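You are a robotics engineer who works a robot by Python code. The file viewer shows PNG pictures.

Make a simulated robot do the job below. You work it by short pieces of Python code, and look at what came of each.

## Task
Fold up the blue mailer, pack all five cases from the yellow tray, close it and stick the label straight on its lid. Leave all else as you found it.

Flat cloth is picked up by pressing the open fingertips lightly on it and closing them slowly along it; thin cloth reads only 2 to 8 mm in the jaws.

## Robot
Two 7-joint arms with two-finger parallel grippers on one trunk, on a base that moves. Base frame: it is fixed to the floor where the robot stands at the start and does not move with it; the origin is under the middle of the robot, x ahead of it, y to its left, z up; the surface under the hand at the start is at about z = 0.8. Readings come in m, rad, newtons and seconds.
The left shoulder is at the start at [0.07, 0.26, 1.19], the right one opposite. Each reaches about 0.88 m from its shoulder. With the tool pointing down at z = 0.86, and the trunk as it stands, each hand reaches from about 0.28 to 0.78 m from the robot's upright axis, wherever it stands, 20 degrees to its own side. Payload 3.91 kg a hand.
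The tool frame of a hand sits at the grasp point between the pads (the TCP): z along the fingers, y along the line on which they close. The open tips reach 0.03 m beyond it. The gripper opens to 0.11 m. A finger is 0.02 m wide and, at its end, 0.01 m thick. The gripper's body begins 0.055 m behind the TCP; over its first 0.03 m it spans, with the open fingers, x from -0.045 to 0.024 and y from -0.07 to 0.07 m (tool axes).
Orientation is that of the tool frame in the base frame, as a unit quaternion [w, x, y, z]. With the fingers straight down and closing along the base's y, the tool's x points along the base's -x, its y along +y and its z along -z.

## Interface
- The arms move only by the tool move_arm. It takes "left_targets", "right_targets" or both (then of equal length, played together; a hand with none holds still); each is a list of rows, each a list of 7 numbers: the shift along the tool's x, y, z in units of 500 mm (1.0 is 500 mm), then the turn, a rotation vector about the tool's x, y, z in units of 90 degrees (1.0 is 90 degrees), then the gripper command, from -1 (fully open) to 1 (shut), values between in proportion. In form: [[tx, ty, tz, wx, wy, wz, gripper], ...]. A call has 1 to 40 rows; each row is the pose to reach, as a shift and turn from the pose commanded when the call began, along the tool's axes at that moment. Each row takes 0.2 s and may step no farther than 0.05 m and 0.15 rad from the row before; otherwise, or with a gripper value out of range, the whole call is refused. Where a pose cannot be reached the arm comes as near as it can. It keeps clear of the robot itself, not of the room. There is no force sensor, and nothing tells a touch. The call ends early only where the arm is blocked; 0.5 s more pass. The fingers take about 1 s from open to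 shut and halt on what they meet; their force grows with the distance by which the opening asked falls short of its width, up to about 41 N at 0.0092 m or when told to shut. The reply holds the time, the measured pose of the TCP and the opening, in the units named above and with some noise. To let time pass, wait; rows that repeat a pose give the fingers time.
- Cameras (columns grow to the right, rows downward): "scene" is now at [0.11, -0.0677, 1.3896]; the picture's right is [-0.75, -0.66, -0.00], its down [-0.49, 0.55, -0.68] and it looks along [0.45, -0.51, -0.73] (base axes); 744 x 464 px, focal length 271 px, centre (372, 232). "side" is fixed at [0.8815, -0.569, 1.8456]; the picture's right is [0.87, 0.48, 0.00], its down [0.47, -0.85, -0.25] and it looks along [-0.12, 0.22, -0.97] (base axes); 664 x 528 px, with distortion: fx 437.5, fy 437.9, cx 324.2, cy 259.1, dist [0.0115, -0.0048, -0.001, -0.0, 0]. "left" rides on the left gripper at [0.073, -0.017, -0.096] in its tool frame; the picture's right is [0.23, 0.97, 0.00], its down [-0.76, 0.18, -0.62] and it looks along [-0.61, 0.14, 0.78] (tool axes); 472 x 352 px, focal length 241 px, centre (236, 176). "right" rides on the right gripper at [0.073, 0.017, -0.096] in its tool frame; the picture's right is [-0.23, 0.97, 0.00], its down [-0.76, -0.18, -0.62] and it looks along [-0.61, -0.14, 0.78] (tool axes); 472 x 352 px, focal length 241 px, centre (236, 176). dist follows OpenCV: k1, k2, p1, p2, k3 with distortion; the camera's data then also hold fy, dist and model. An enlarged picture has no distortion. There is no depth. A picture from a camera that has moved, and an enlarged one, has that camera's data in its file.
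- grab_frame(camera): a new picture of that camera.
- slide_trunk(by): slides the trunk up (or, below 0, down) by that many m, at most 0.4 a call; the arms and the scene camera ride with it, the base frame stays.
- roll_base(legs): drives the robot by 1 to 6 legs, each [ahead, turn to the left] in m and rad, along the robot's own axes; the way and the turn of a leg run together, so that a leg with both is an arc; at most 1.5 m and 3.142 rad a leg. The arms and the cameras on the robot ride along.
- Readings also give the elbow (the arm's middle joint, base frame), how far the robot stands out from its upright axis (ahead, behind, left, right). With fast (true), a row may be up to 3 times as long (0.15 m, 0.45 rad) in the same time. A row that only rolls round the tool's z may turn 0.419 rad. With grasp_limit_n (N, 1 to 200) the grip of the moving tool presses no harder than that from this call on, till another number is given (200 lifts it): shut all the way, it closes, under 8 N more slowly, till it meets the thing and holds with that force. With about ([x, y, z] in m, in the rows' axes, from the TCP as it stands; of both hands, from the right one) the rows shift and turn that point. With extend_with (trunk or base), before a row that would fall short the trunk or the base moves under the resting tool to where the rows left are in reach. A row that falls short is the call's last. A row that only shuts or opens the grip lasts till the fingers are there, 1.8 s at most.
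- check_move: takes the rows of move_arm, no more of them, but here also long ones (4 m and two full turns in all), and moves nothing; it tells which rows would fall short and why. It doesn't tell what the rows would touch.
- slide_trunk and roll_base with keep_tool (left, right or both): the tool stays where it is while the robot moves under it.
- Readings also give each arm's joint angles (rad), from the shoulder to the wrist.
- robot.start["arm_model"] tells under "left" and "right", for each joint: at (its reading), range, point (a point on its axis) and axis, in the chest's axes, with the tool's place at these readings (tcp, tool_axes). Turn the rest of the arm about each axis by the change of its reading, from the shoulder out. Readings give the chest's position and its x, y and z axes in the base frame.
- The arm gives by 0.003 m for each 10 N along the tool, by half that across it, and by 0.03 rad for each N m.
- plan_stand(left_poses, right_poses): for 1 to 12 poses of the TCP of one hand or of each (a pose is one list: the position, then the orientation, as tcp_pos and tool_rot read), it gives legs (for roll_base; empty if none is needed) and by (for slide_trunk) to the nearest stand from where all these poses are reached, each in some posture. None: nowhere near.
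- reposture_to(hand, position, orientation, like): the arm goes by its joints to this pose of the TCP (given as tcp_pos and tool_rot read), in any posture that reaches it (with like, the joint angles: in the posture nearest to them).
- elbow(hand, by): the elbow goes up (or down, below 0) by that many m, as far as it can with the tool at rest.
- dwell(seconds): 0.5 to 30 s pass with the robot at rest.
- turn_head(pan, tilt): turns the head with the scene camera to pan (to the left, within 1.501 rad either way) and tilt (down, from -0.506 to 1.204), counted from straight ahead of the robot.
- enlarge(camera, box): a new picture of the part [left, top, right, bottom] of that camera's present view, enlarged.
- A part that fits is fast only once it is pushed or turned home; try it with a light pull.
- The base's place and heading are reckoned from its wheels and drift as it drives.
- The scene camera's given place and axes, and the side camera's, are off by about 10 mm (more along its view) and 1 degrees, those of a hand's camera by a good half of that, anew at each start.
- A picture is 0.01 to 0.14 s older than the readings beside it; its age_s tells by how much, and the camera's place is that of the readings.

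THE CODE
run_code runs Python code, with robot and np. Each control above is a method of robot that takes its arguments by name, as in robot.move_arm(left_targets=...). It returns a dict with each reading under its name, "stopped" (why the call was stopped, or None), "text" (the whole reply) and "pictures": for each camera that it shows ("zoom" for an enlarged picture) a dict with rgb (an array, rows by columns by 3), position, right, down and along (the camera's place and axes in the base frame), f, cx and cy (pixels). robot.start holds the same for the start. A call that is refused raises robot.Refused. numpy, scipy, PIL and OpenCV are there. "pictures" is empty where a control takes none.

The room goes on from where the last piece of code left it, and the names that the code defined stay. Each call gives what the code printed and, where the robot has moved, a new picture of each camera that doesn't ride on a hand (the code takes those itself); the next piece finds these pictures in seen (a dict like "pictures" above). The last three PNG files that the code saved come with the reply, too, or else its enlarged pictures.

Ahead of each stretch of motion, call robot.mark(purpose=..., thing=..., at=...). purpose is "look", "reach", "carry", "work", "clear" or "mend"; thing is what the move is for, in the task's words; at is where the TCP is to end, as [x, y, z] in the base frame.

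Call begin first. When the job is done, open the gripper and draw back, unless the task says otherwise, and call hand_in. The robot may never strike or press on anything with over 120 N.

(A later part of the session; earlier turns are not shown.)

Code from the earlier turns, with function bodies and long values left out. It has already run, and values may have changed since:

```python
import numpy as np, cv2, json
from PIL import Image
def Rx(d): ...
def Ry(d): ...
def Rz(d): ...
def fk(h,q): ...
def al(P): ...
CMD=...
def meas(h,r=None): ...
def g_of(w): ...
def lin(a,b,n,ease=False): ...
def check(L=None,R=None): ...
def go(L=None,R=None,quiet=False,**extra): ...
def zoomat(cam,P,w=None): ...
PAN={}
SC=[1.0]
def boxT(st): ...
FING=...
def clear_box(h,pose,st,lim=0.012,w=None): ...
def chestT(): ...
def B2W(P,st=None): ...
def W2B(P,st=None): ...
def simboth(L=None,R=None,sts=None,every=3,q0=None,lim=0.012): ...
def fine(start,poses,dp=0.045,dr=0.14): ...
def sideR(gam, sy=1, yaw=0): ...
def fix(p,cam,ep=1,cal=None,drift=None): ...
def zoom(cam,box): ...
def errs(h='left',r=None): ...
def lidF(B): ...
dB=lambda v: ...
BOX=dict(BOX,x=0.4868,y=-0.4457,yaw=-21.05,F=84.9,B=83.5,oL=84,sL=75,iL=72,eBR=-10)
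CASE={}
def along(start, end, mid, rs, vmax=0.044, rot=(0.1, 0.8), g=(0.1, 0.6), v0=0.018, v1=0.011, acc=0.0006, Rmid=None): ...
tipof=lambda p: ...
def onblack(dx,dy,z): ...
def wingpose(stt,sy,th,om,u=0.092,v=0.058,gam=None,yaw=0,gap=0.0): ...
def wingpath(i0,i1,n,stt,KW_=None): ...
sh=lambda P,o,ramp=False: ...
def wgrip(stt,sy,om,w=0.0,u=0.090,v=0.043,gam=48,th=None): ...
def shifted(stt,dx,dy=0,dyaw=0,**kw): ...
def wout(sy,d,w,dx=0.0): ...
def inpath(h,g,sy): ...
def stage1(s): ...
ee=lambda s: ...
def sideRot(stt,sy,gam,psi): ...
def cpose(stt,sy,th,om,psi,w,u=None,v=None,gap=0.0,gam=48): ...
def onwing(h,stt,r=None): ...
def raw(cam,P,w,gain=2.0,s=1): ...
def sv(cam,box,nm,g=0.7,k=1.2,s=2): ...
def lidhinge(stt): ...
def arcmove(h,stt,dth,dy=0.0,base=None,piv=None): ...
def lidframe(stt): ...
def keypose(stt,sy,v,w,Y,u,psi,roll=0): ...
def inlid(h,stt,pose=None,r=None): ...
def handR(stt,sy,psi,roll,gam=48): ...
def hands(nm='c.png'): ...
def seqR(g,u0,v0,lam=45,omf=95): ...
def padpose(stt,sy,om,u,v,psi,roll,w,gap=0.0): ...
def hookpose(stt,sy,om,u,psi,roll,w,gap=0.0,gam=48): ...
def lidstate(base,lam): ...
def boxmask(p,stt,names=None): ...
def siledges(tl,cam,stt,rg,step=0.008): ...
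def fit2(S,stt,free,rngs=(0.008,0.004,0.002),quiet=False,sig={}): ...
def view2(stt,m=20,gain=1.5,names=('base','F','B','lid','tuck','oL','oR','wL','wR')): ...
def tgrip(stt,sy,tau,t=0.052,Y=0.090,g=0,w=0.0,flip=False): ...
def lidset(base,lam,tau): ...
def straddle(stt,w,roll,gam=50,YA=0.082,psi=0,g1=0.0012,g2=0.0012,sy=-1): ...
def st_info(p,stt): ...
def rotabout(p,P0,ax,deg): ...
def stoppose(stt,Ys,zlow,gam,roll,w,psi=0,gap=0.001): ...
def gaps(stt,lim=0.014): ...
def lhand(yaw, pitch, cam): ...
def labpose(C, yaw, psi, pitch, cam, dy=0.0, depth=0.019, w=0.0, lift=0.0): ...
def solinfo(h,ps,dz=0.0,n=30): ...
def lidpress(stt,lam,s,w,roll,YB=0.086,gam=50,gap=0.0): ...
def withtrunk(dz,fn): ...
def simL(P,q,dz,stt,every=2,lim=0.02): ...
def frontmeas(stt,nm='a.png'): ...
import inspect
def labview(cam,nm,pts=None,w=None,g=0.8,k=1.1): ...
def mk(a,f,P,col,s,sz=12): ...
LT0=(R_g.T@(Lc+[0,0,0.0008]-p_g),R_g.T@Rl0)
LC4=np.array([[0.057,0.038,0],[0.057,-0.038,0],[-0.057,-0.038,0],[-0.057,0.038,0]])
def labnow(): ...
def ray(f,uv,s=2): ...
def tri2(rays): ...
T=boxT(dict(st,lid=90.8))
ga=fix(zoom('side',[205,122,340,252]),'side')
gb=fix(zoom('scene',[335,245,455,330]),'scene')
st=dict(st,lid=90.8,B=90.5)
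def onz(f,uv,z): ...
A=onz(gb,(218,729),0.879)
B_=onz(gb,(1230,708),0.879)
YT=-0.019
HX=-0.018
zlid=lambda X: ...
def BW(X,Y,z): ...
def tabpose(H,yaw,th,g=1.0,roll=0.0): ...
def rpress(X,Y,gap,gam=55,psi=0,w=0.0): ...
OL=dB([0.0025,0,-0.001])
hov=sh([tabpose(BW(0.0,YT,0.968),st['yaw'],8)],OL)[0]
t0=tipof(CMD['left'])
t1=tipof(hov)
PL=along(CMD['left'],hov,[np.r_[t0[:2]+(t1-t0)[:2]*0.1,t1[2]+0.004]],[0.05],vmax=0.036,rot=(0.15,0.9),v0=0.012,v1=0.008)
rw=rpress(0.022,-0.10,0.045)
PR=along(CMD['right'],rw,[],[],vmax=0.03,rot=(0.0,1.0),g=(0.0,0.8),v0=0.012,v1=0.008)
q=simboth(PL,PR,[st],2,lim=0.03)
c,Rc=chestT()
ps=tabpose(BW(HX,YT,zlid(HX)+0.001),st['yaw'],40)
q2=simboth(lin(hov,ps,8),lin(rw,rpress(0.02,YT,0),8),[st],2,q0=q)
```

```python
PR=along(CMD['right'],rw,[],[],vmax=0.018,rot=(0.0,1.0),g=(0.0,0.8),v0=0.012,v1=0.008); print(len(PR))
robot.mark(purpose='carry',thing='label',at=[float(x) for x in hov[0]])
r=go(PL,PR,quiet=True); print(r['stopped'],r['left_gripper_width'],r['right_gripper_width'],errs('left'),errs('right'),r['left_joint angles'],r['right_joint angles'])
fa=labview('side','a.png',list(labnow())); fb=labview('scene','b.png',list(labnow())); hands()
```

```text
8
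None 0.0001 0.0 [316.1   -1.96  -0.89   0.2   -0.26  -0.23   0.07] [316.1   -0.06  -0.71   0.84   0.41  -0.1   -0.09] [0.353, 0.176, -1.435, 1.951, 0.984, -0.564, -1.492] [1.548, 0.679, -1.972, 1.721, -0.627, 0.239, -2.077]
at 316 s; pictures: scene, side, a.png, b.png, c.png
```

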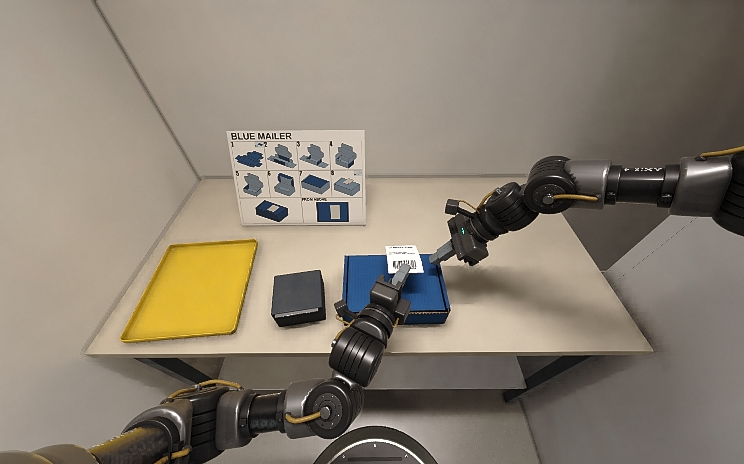

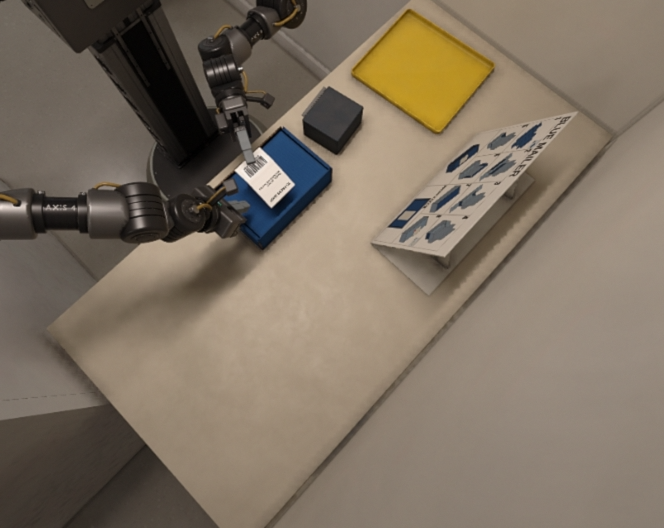

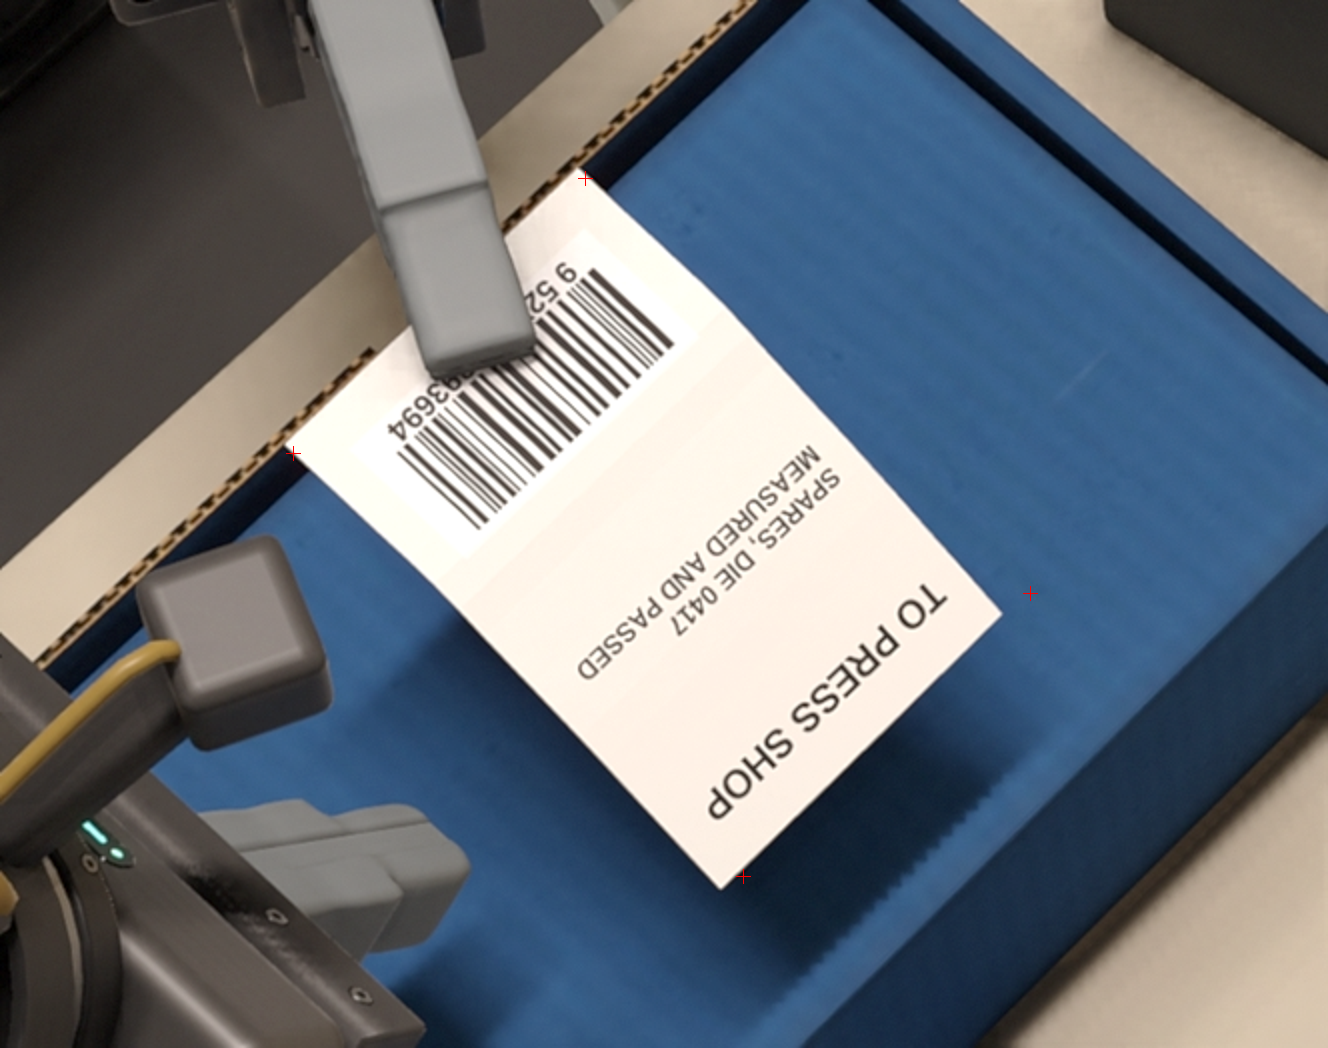

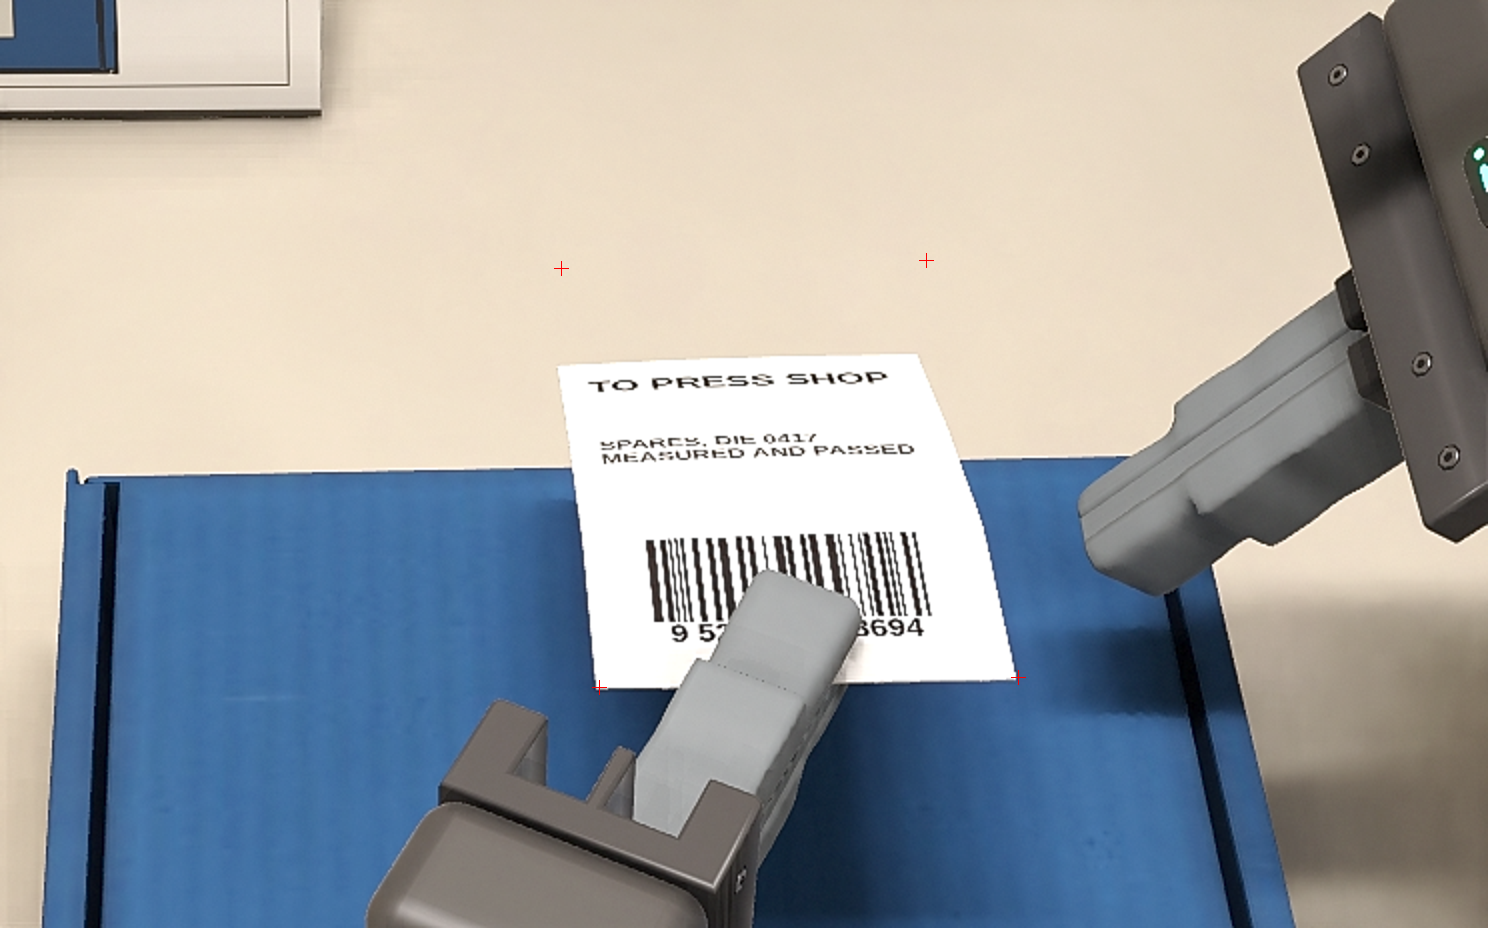

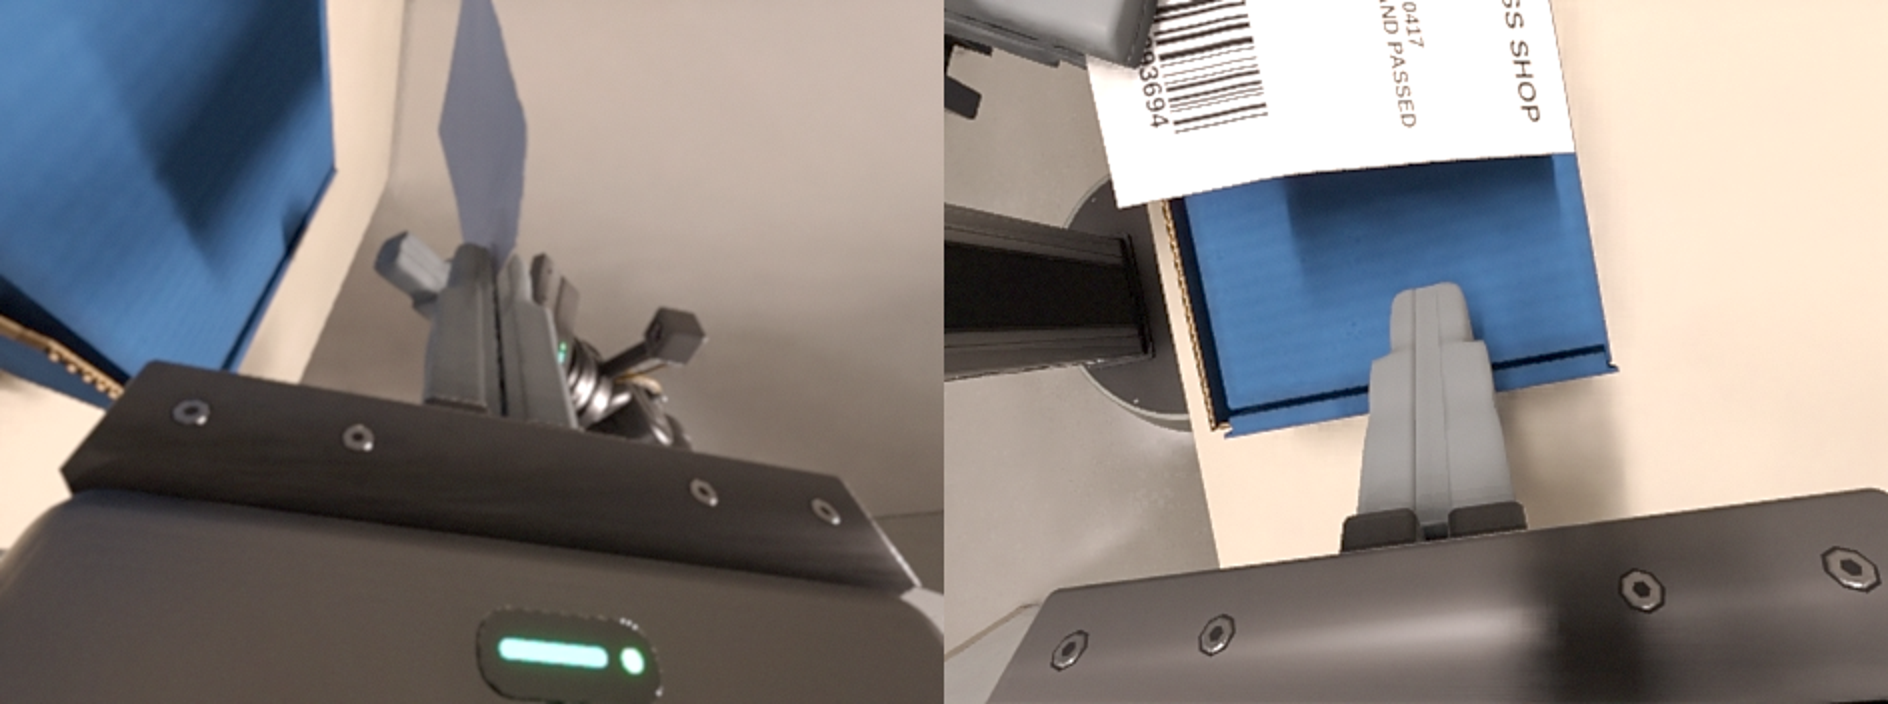

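```python
obs={'TL':((1002,614),(557,366)),'TR':((722,890),(918,353)),'BR':((285,443),(1016,680)),'BL':((578,167),(596,689))}
p,R=meas('left'); Cn=R@LT0[0]+p; Rn=R@LT0[1]; Q={}
for k,(ua,ub) in obs.items():
    P,e=tri2([ray(fa,ua),ray(fb,ub)]); Q[k]=P; print(k,np.round(P,4),np.round(e,4),'held frame',np.round((P-Cn)@Rn*1e3,1),'box',np.round(W2B(P)*1e3,1))
ang=lambda v: np.degrees(np.arctan2(v[1],v[0]))
print('yaw: far',ang(Q['TL']-Q['TR'])-90,'near',ang(Q['BL']-Q['BR'])-90,'left',ang(Q['TL']-Q['BL']),'right',ang(Q['TR']-Q['BR']),'held',ang(Rn[:,0]))
z=zoom('right',[60,0,340,150]); a=(np.clip((z['rgb']/255.0)**2.2*1.3,0,1)*255).astype(np.uint8); Image.fromarray(a).resize((a.shape[1]*3,a.shape[0]*3),Image.BICUBIC).save('a.png')
z=zoomat('side',np.mean(list(Q.values()),0)); g=z['rgb'].astype(float); m=np.percentile(g[g.min(2)>150],50); a=np.clip((g-m)*7+150,0,255).astype(np.uint8); Image.fromarray(a).resize((a.shape[1]*2,a.shape[0]*2),Image.BICUBIC).save('b.png')
```

```text
TL [ 0.6265 -0.2433  0.9353] [0.0005 0.0005] held frame [ 51.4  38.2 -22.8] box [ 66.2  18.2 135. ]
TR [ 0.609  -0.3174  0.9367] [0.0004 0.0004] held frame [ 51.7 -38.  -21.8] box [ 66.8 -57.9 136.4]
BR [ 0.5057 -0.2917  0.9743] [0.0003 0.0003] held frame [-58.8 -37.6   1.2] box [-39.6 -57.4 174. ]
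BL [ 0.5237 -0.2179  0.9743] [0.0003 0.0003] held frame [-58.8  38.4   1.5] box [-39.7  18.5 174. ]
yaw: far -13.325069966935374 near -13.701401251345118 left -13.913058785372385 right -14.000900603528406 held -13.719021815202941
at 316 s; pictures: a.png, b.png
```

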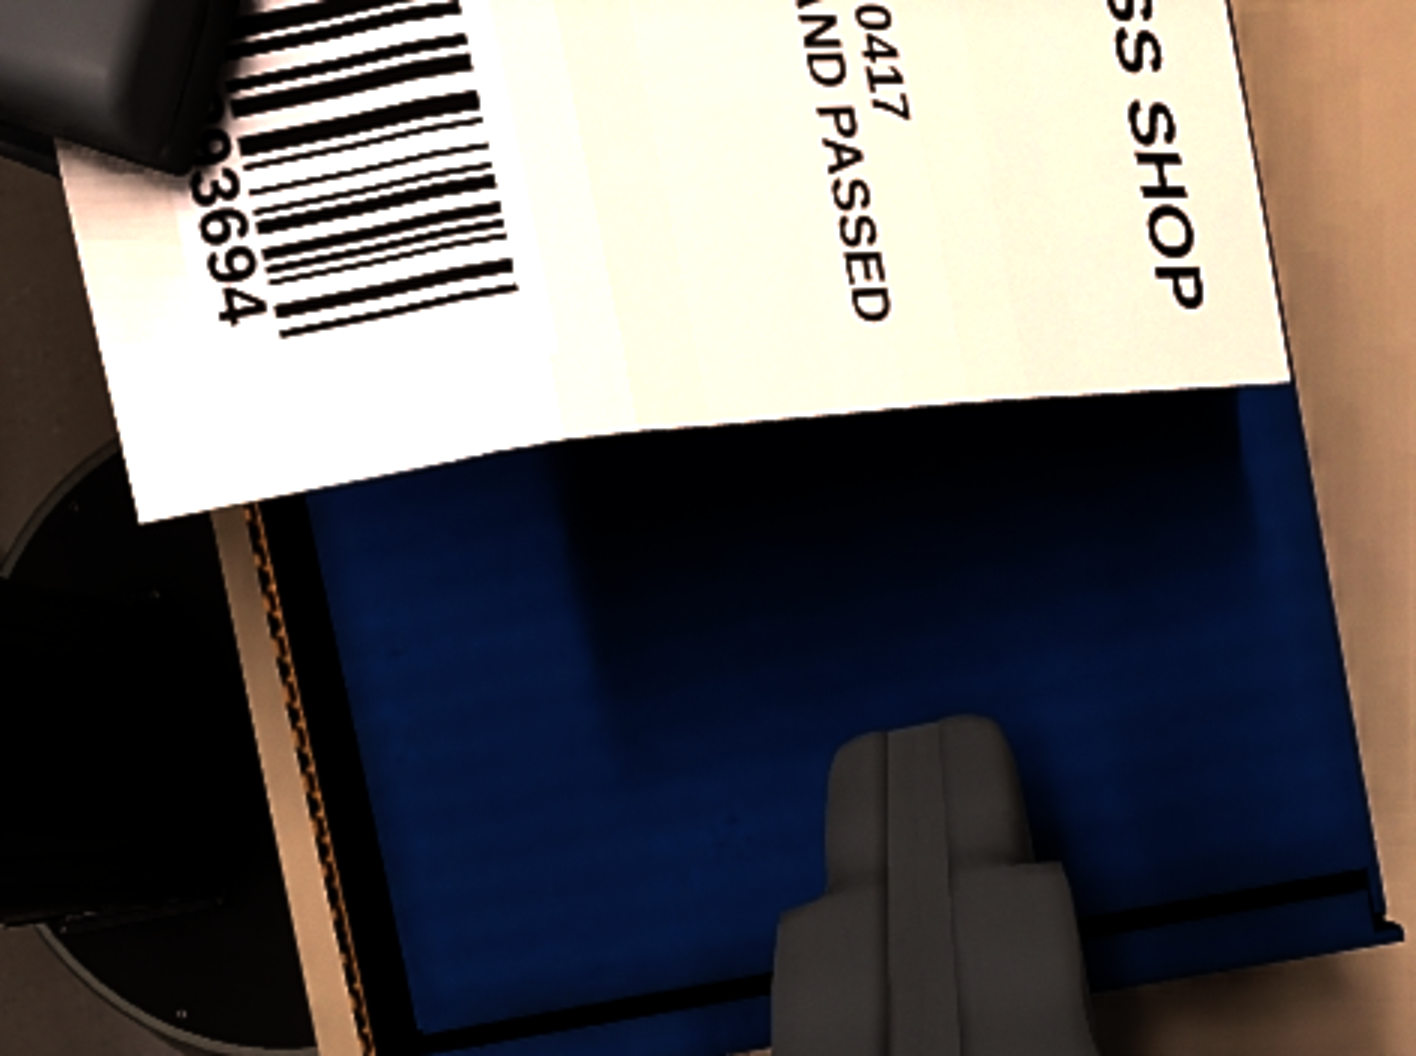

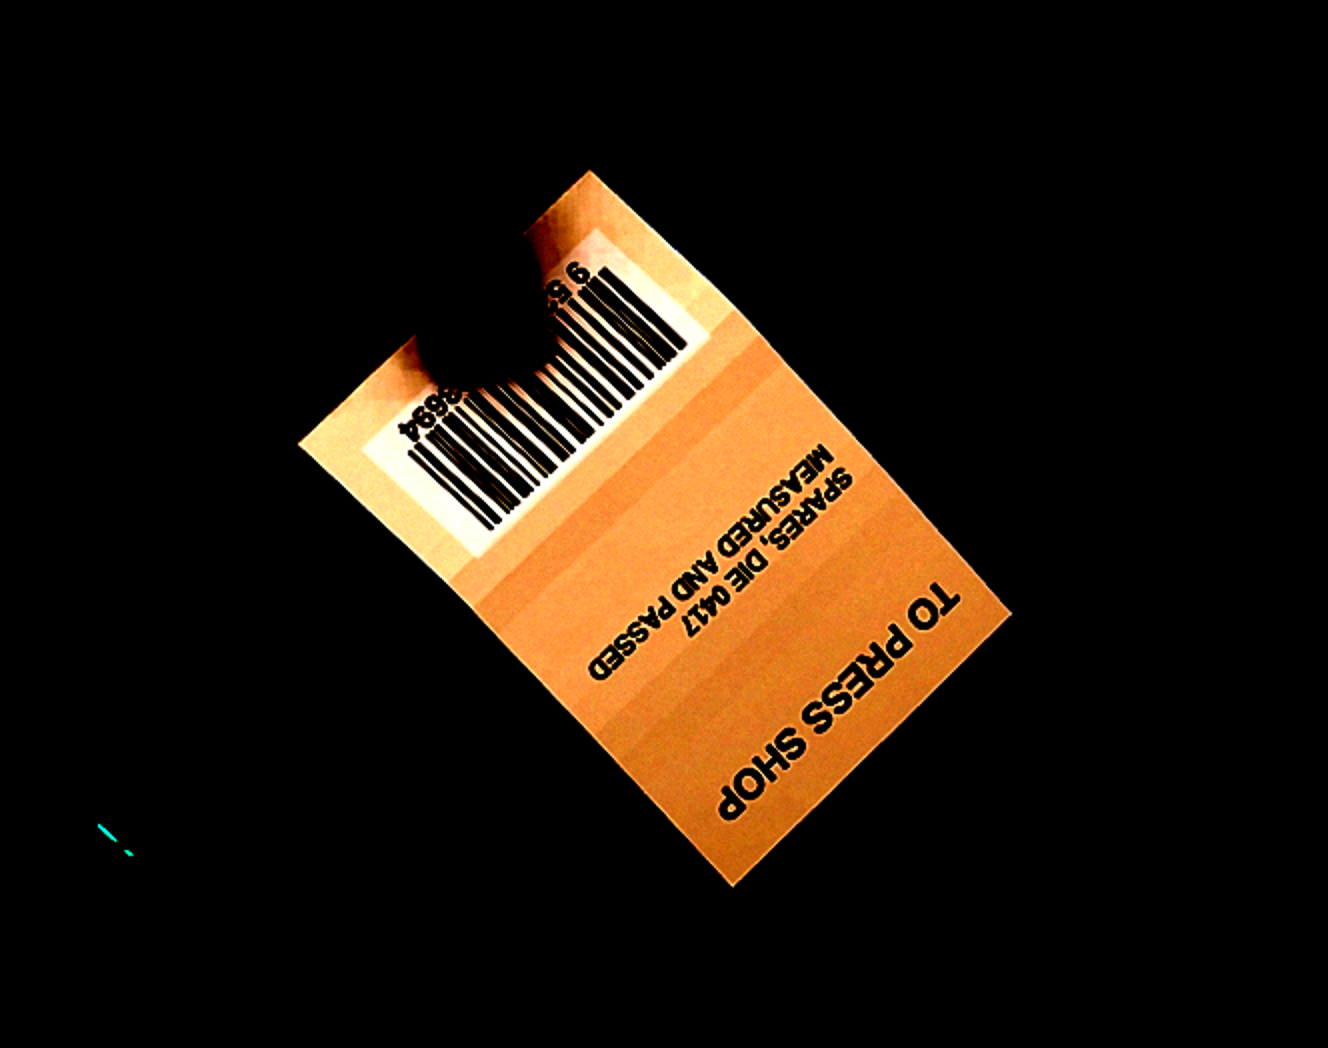

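```python
from scipy.optimize import minimize
SL=0.038; HX=-0.019
def shape(th,h,kk):
    # angles of the middle and far part (down positive); h: height of the first bend over the lid
    t=np.radians(th)
    E=lambda x: 0.5*kk*((x[0]-t)**2+(x[1]-x[0])**2)-(1.5*np.sin(x[0])+0.5*np.sin(x[1]))
    r=minimize(E,[min(t,h/0.08),0],constraints=[{'type':'ineq','fun':lambda x:h/SL-np.sin(x[0])},{'type':'ineq','fun':lambda x:h/SL-np.sin(x[0])-np.sin(x[1])}],method='SLSQP'); x=r.x
    return np.degrees(x),SL*np.cos(x).sum(),h-SL*np.sin(x[0]),h-SL*np.sin(x).sum()
kk=6.5; print(shape(8,1,kk))
keys=[(9,0.075),(10,0.058),(11,0.045),(13,0.035),(16,0.027),(20,0.019),(24,0.012),(27,0.008),(28,0.0065)]
p,R=meas('left'); Hn=p+R@(LT0[0]+LT0[1]@np.array([HX,0,0])); Hseen=(Q['BL']+Q['BR'])/2+Rn[:,0]*SL
Hc=CMD['left'][0]+CMD['left'][1]@(LT0[0]+LT0[1]@np.array([HX,0,0]))
print('hinge by readings',np.round(W2B(Hn)*1e3,1),'seen',np.round(W2B(Hseen)*1e3,1),'commanded',np.round(W2B(Hc)*1e3,1))
OFF=Hc-Hseen; OFF[2]*=0.5; print(OFF)
PL=[]
for th,h in keys:
    a_,dx,h2,hf=shape(th+1.4,h,kk); X=0.057-dx if hf<0.004 else 0.057-shape(14.4,0.035,kk)[1]+(hf/0.05)*0.008
    ps=tabpose(BW(X,YT,zlid(X)+h)+OFF,st['yaw'],th); PL.append(ps)
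    print(th,h,np.round(a_,1),'X %.4f'%X,'h2 %.4f far %.4f'%(h2,hf),clear_box('left',[ps[0]-OFF,ps[1],ps[2]],st,0.02))
print(len(fine(CMD['left'],PL,0.049,0.149)))
q=simboth(PL,None,[st],2); r=check(PL)
```

```text
(array([23.9655, 27.8793]), np.float64(0.06831354952717311), np.float64(0.9845649097777524), np.float64(0.966795725296394))
hinge by readings [ -0.4 -19.9 167.3] seen [ -2.  -19.4 168.9] commanded [  1.5 -19.  166.9]
[ 0.0035 -0.0004 -0.001 ]
9 0.075 [26.1 29.9] X -0.0042 h2 0.0583 far 0.0393 {}
10 0.058 [27.  30.8] X -0.0070 h2 0.0408 far 0.0213 {'body:F': 20.0}
11 0.045 [27.8 31.6] X -0.0093 h2 0.0273 far 0.0073 {'body:F': 15.7, 'cam:F': 19.8}
13 0.035 [26.4 28.4] X -0.0104 h2 0.0181 far 0.0000 {'body:F': 16.7, 'cam:F': 13.1, 'cam:eFL': 15.0, 'cam:oL': 15.2, 'cam:sL': 17.3, 'cam:iL': 18.6}
16 0.027 [21.8 19.9] X -0.0140 h2 0.0129 far 0.0000 {'cam:F': 11.9, 'cam:eFL': 14.1, 'cam:oL': 16.5, 'cam:sL': 19.7}
20 0.019 [17.6 11.4] X -0.0165 h2 0.0075 far 0.0000 {'f-:lid': 15.1, 'cam:F': 13.1, 'cam:eFL': 15.3, 'cam:oL': 18.9}
24 0.012 [14.1  4.1] X -0.0178 h2 0.0027 far 0.0000 {'f+:lid': 18.6, 'f-:lid': 9.6, 'cam:F': 14.3, 'cam:eFL': 16.4}
27 0.008 [12.2 -0. ] X -0.0181 h2 0.0000 far 0.0000 {'f+:lid': 15.4, 'f-:lid': 6.6, 'cam:F': 15.0, 'cam:eFL': 17.1}
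28 0.0065 [ 9.8 -0. ] X -0.0184 h2 0.0000 far 0.0000 {'f+:lid': 14.2, 'f-:lid': 5.5, 'cam:F': 15.3, 'cam:eFL': 17.4}
9
0  hh 0.070  l q[ 0.3  0.2 -1.4  1.9  1.  -0.6 -1.4] {}
2  hh 0.070  l q[ 0.3  0.2 -1.5  1.9  0.9 -0.5 -1.4] ENV 0.059 {}
4  hh 0.073  l q[ 0.3  0.2 -1.4  1.9  0.9 -0.6 -1.3] ENV 0.058 {'cam:F': 9.1, 'cam:eFL': 11.1}
6  hh 0.077  l q[ 0.3  0.2 -1.4  1.9  0.9 -0.8 -1.2] ENV 0.060 {'f-:lid': 8.5, 'cam:F': 10.7}
8  hh 0.078  l q[ 0.3  0.2 -1.4  1.9  0.8 -0.8 -1.2] {'f-:lid': 4.4, 'cam:F': 11.7}
every row is in reach
at 316 s; pictures: scene, side
```

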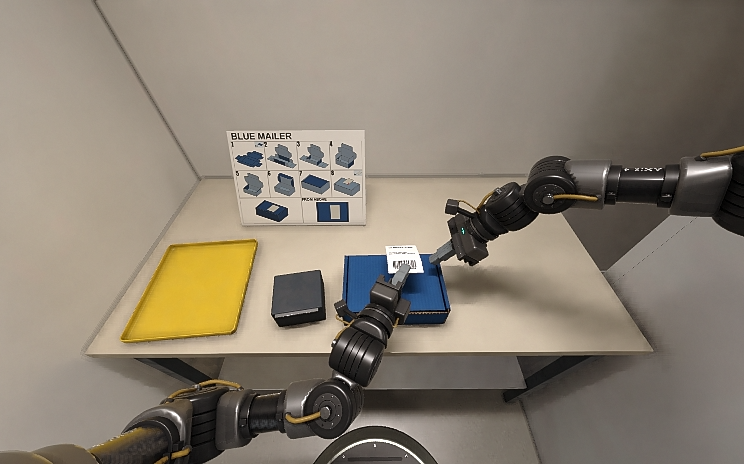

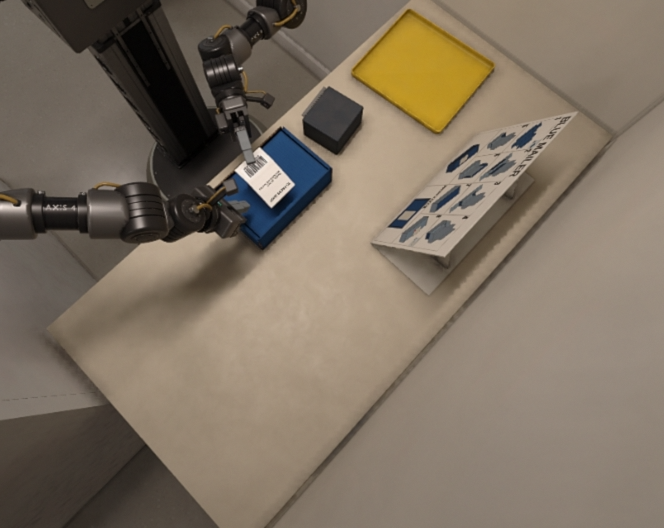

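```python
robot.mark(purpose='carry',thing='label',at=[float(x) for x in PL[-1][0]-OFF])
r=go(PL,None,quiet=True); print(r['stopped'],r['left_gripper_width'],errs('left'))
TG=[BW(x,YT+y,zlid(x)) for x,y,_ in LC4]
fa=labview('side','a.png',TG+list(labnow()[2:])); fb=labview('scene','b.png',TG+list(labnow()[2:])); hands()
```

```text
None 0.0001 [318.2   -3.16   0.58   1.82  -0.44  -0.09  -0.22]
at 318 s; pictures: scene, side, a.png, b.png, c.png
```

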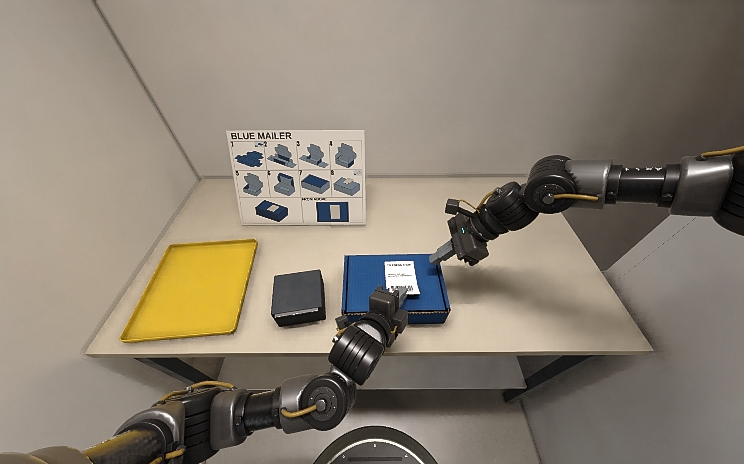

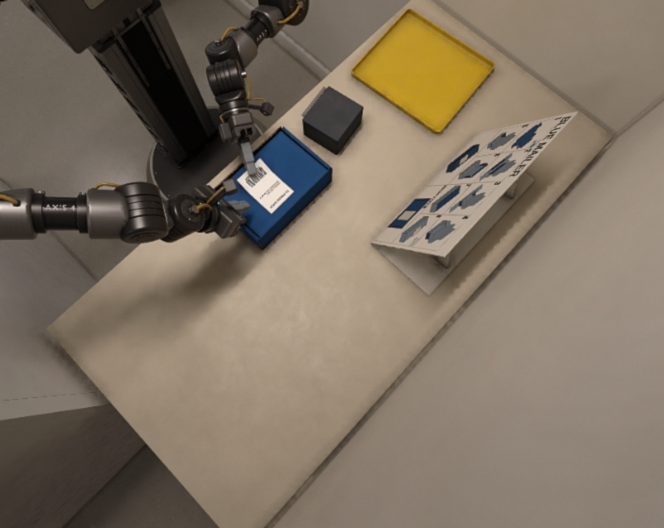

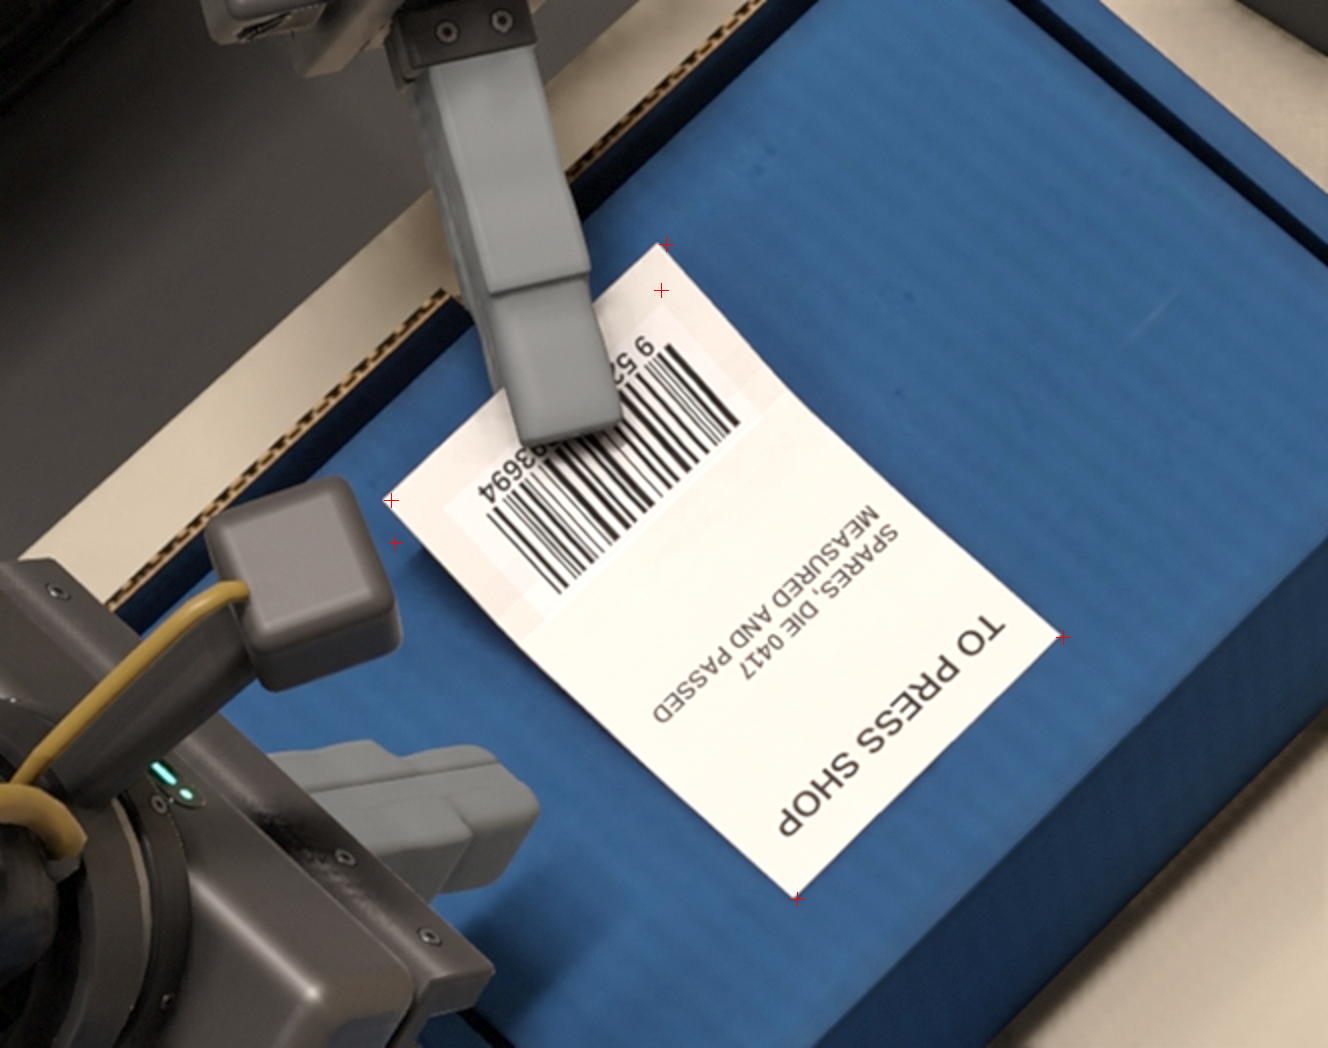

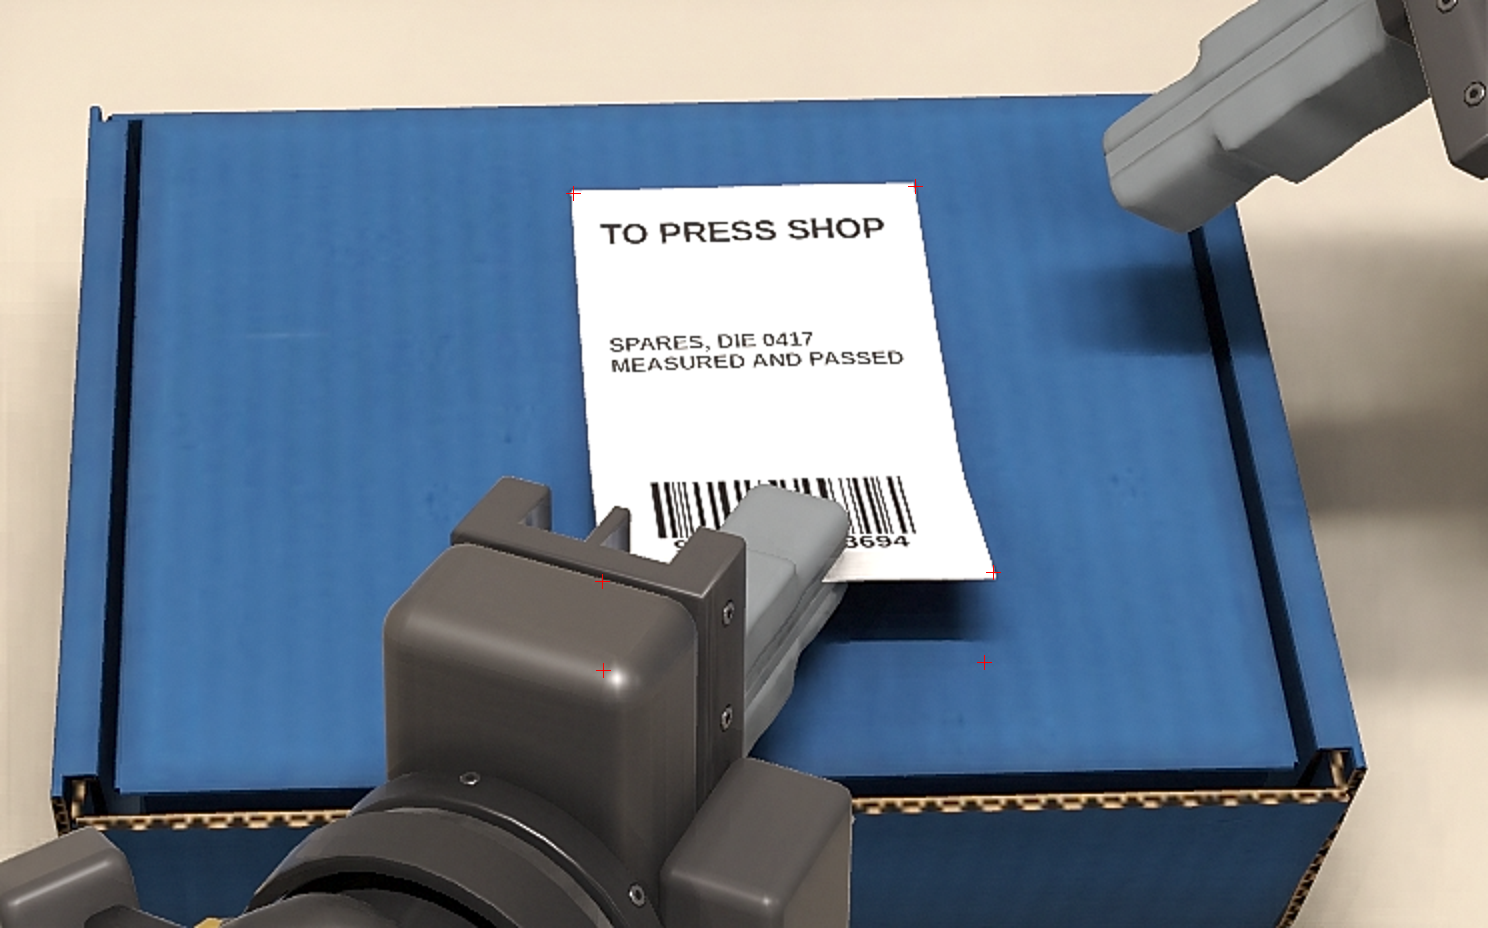

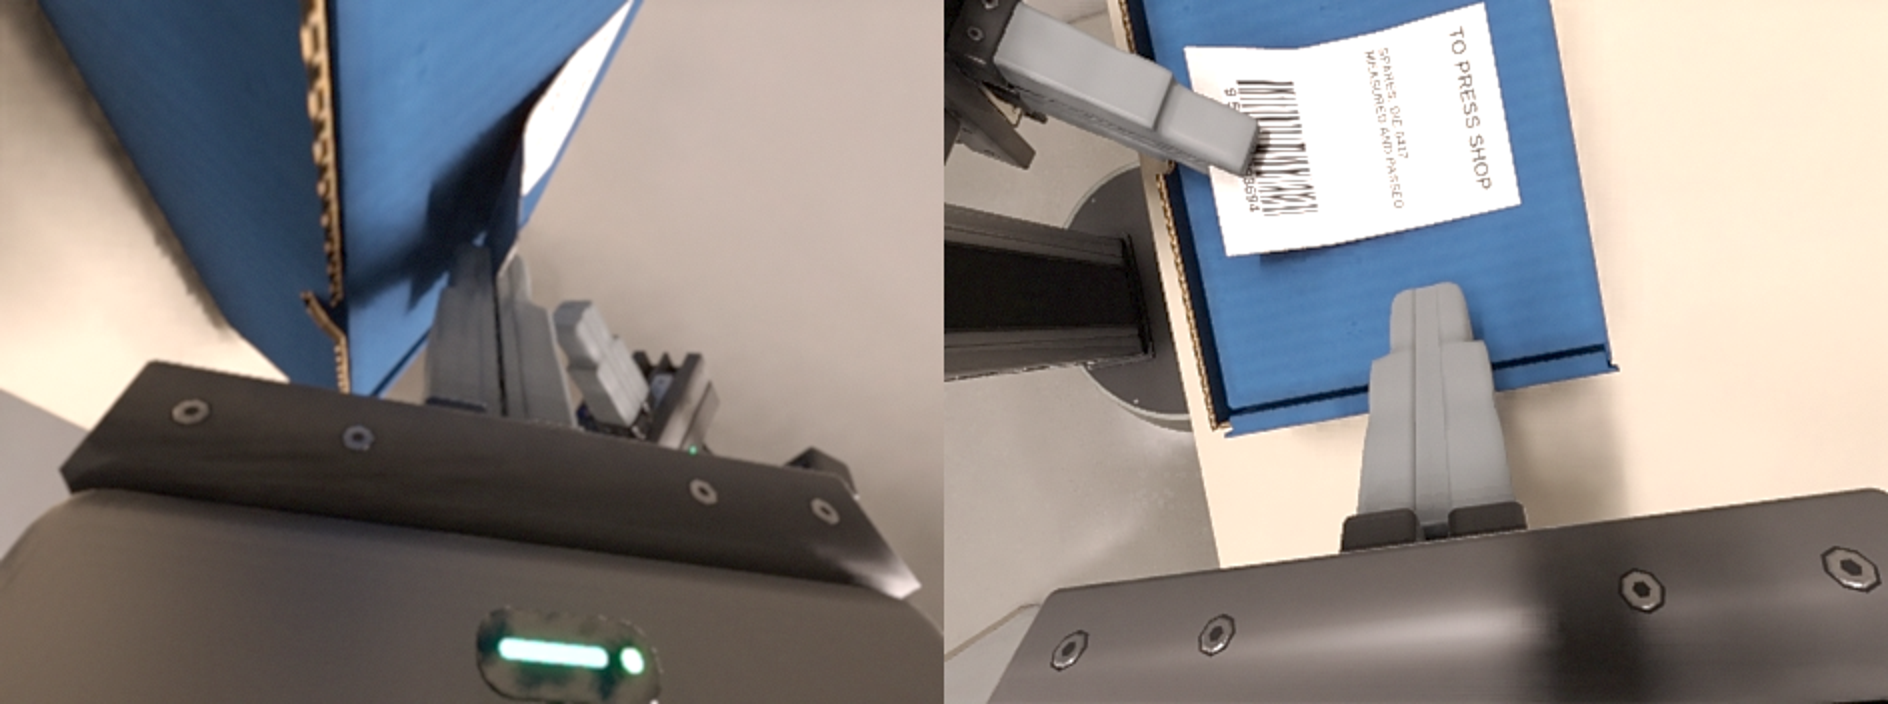

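```python
pr=rpress(0.038,YT,-0.003)
PR=along(CMD['right'],rpress(0.038,YT,0.002),[tipof(pr)+[0,0,0.03]],[0.025],vmax=0.032,v0=0.014,v1=0.005)+[pr]
for p in PR: print(np.round(W2B(tipof(p))*1e3),end=' ')
print(); q=simboth(None,PR,[st],2)
robot.mark(purpose='work',thing='label',at=[float(x) for x in pr[0]])
r=go(None,PR,quiet=True); print(r['stopped'],errs('left'),errs('right'))
fa=labview('side','a.png',TG); fb=labview('scene','b.png',TG); hands()
```

```text
[ 25. -75. 126.] [ 30. -50. 121.] [ 34. -29. 115.] [ 37. -16. 105.] [ 38. -11.  94.] [ 38. -11.  87.] [ 38. -11.  82.] 
0  hh 0.068  r q[ 1.5  0.6 -2.   1.7 -0.6  0.2 -2.1] {}
2  hh 0.055  r q[ 1.5  0.5 -2.   1.6 -0.6  0.2 -2. ] {}
4  hh 0.054  r q[ 1.5  0.5 -2.   1.6 -0.6  0.2 -2. ] {'f+:lid': 8.0, 'f-:lid': 8.2}
6  hh 0.052  r q[ 1.4  0.5 -2.   1.5 -0.6  0.2 -2. ] {'f+:lid': -1.2, 'f-:lid': -1.5}
None [320.    -3.16   0.99   1.72  -0.12  -0.06  -0.11] [320.    -0.28  -1.05   4.04   0.61  -0.26  -0.06]
at 320 s; pictures: scene, side, a.png, b.png, c.png
```

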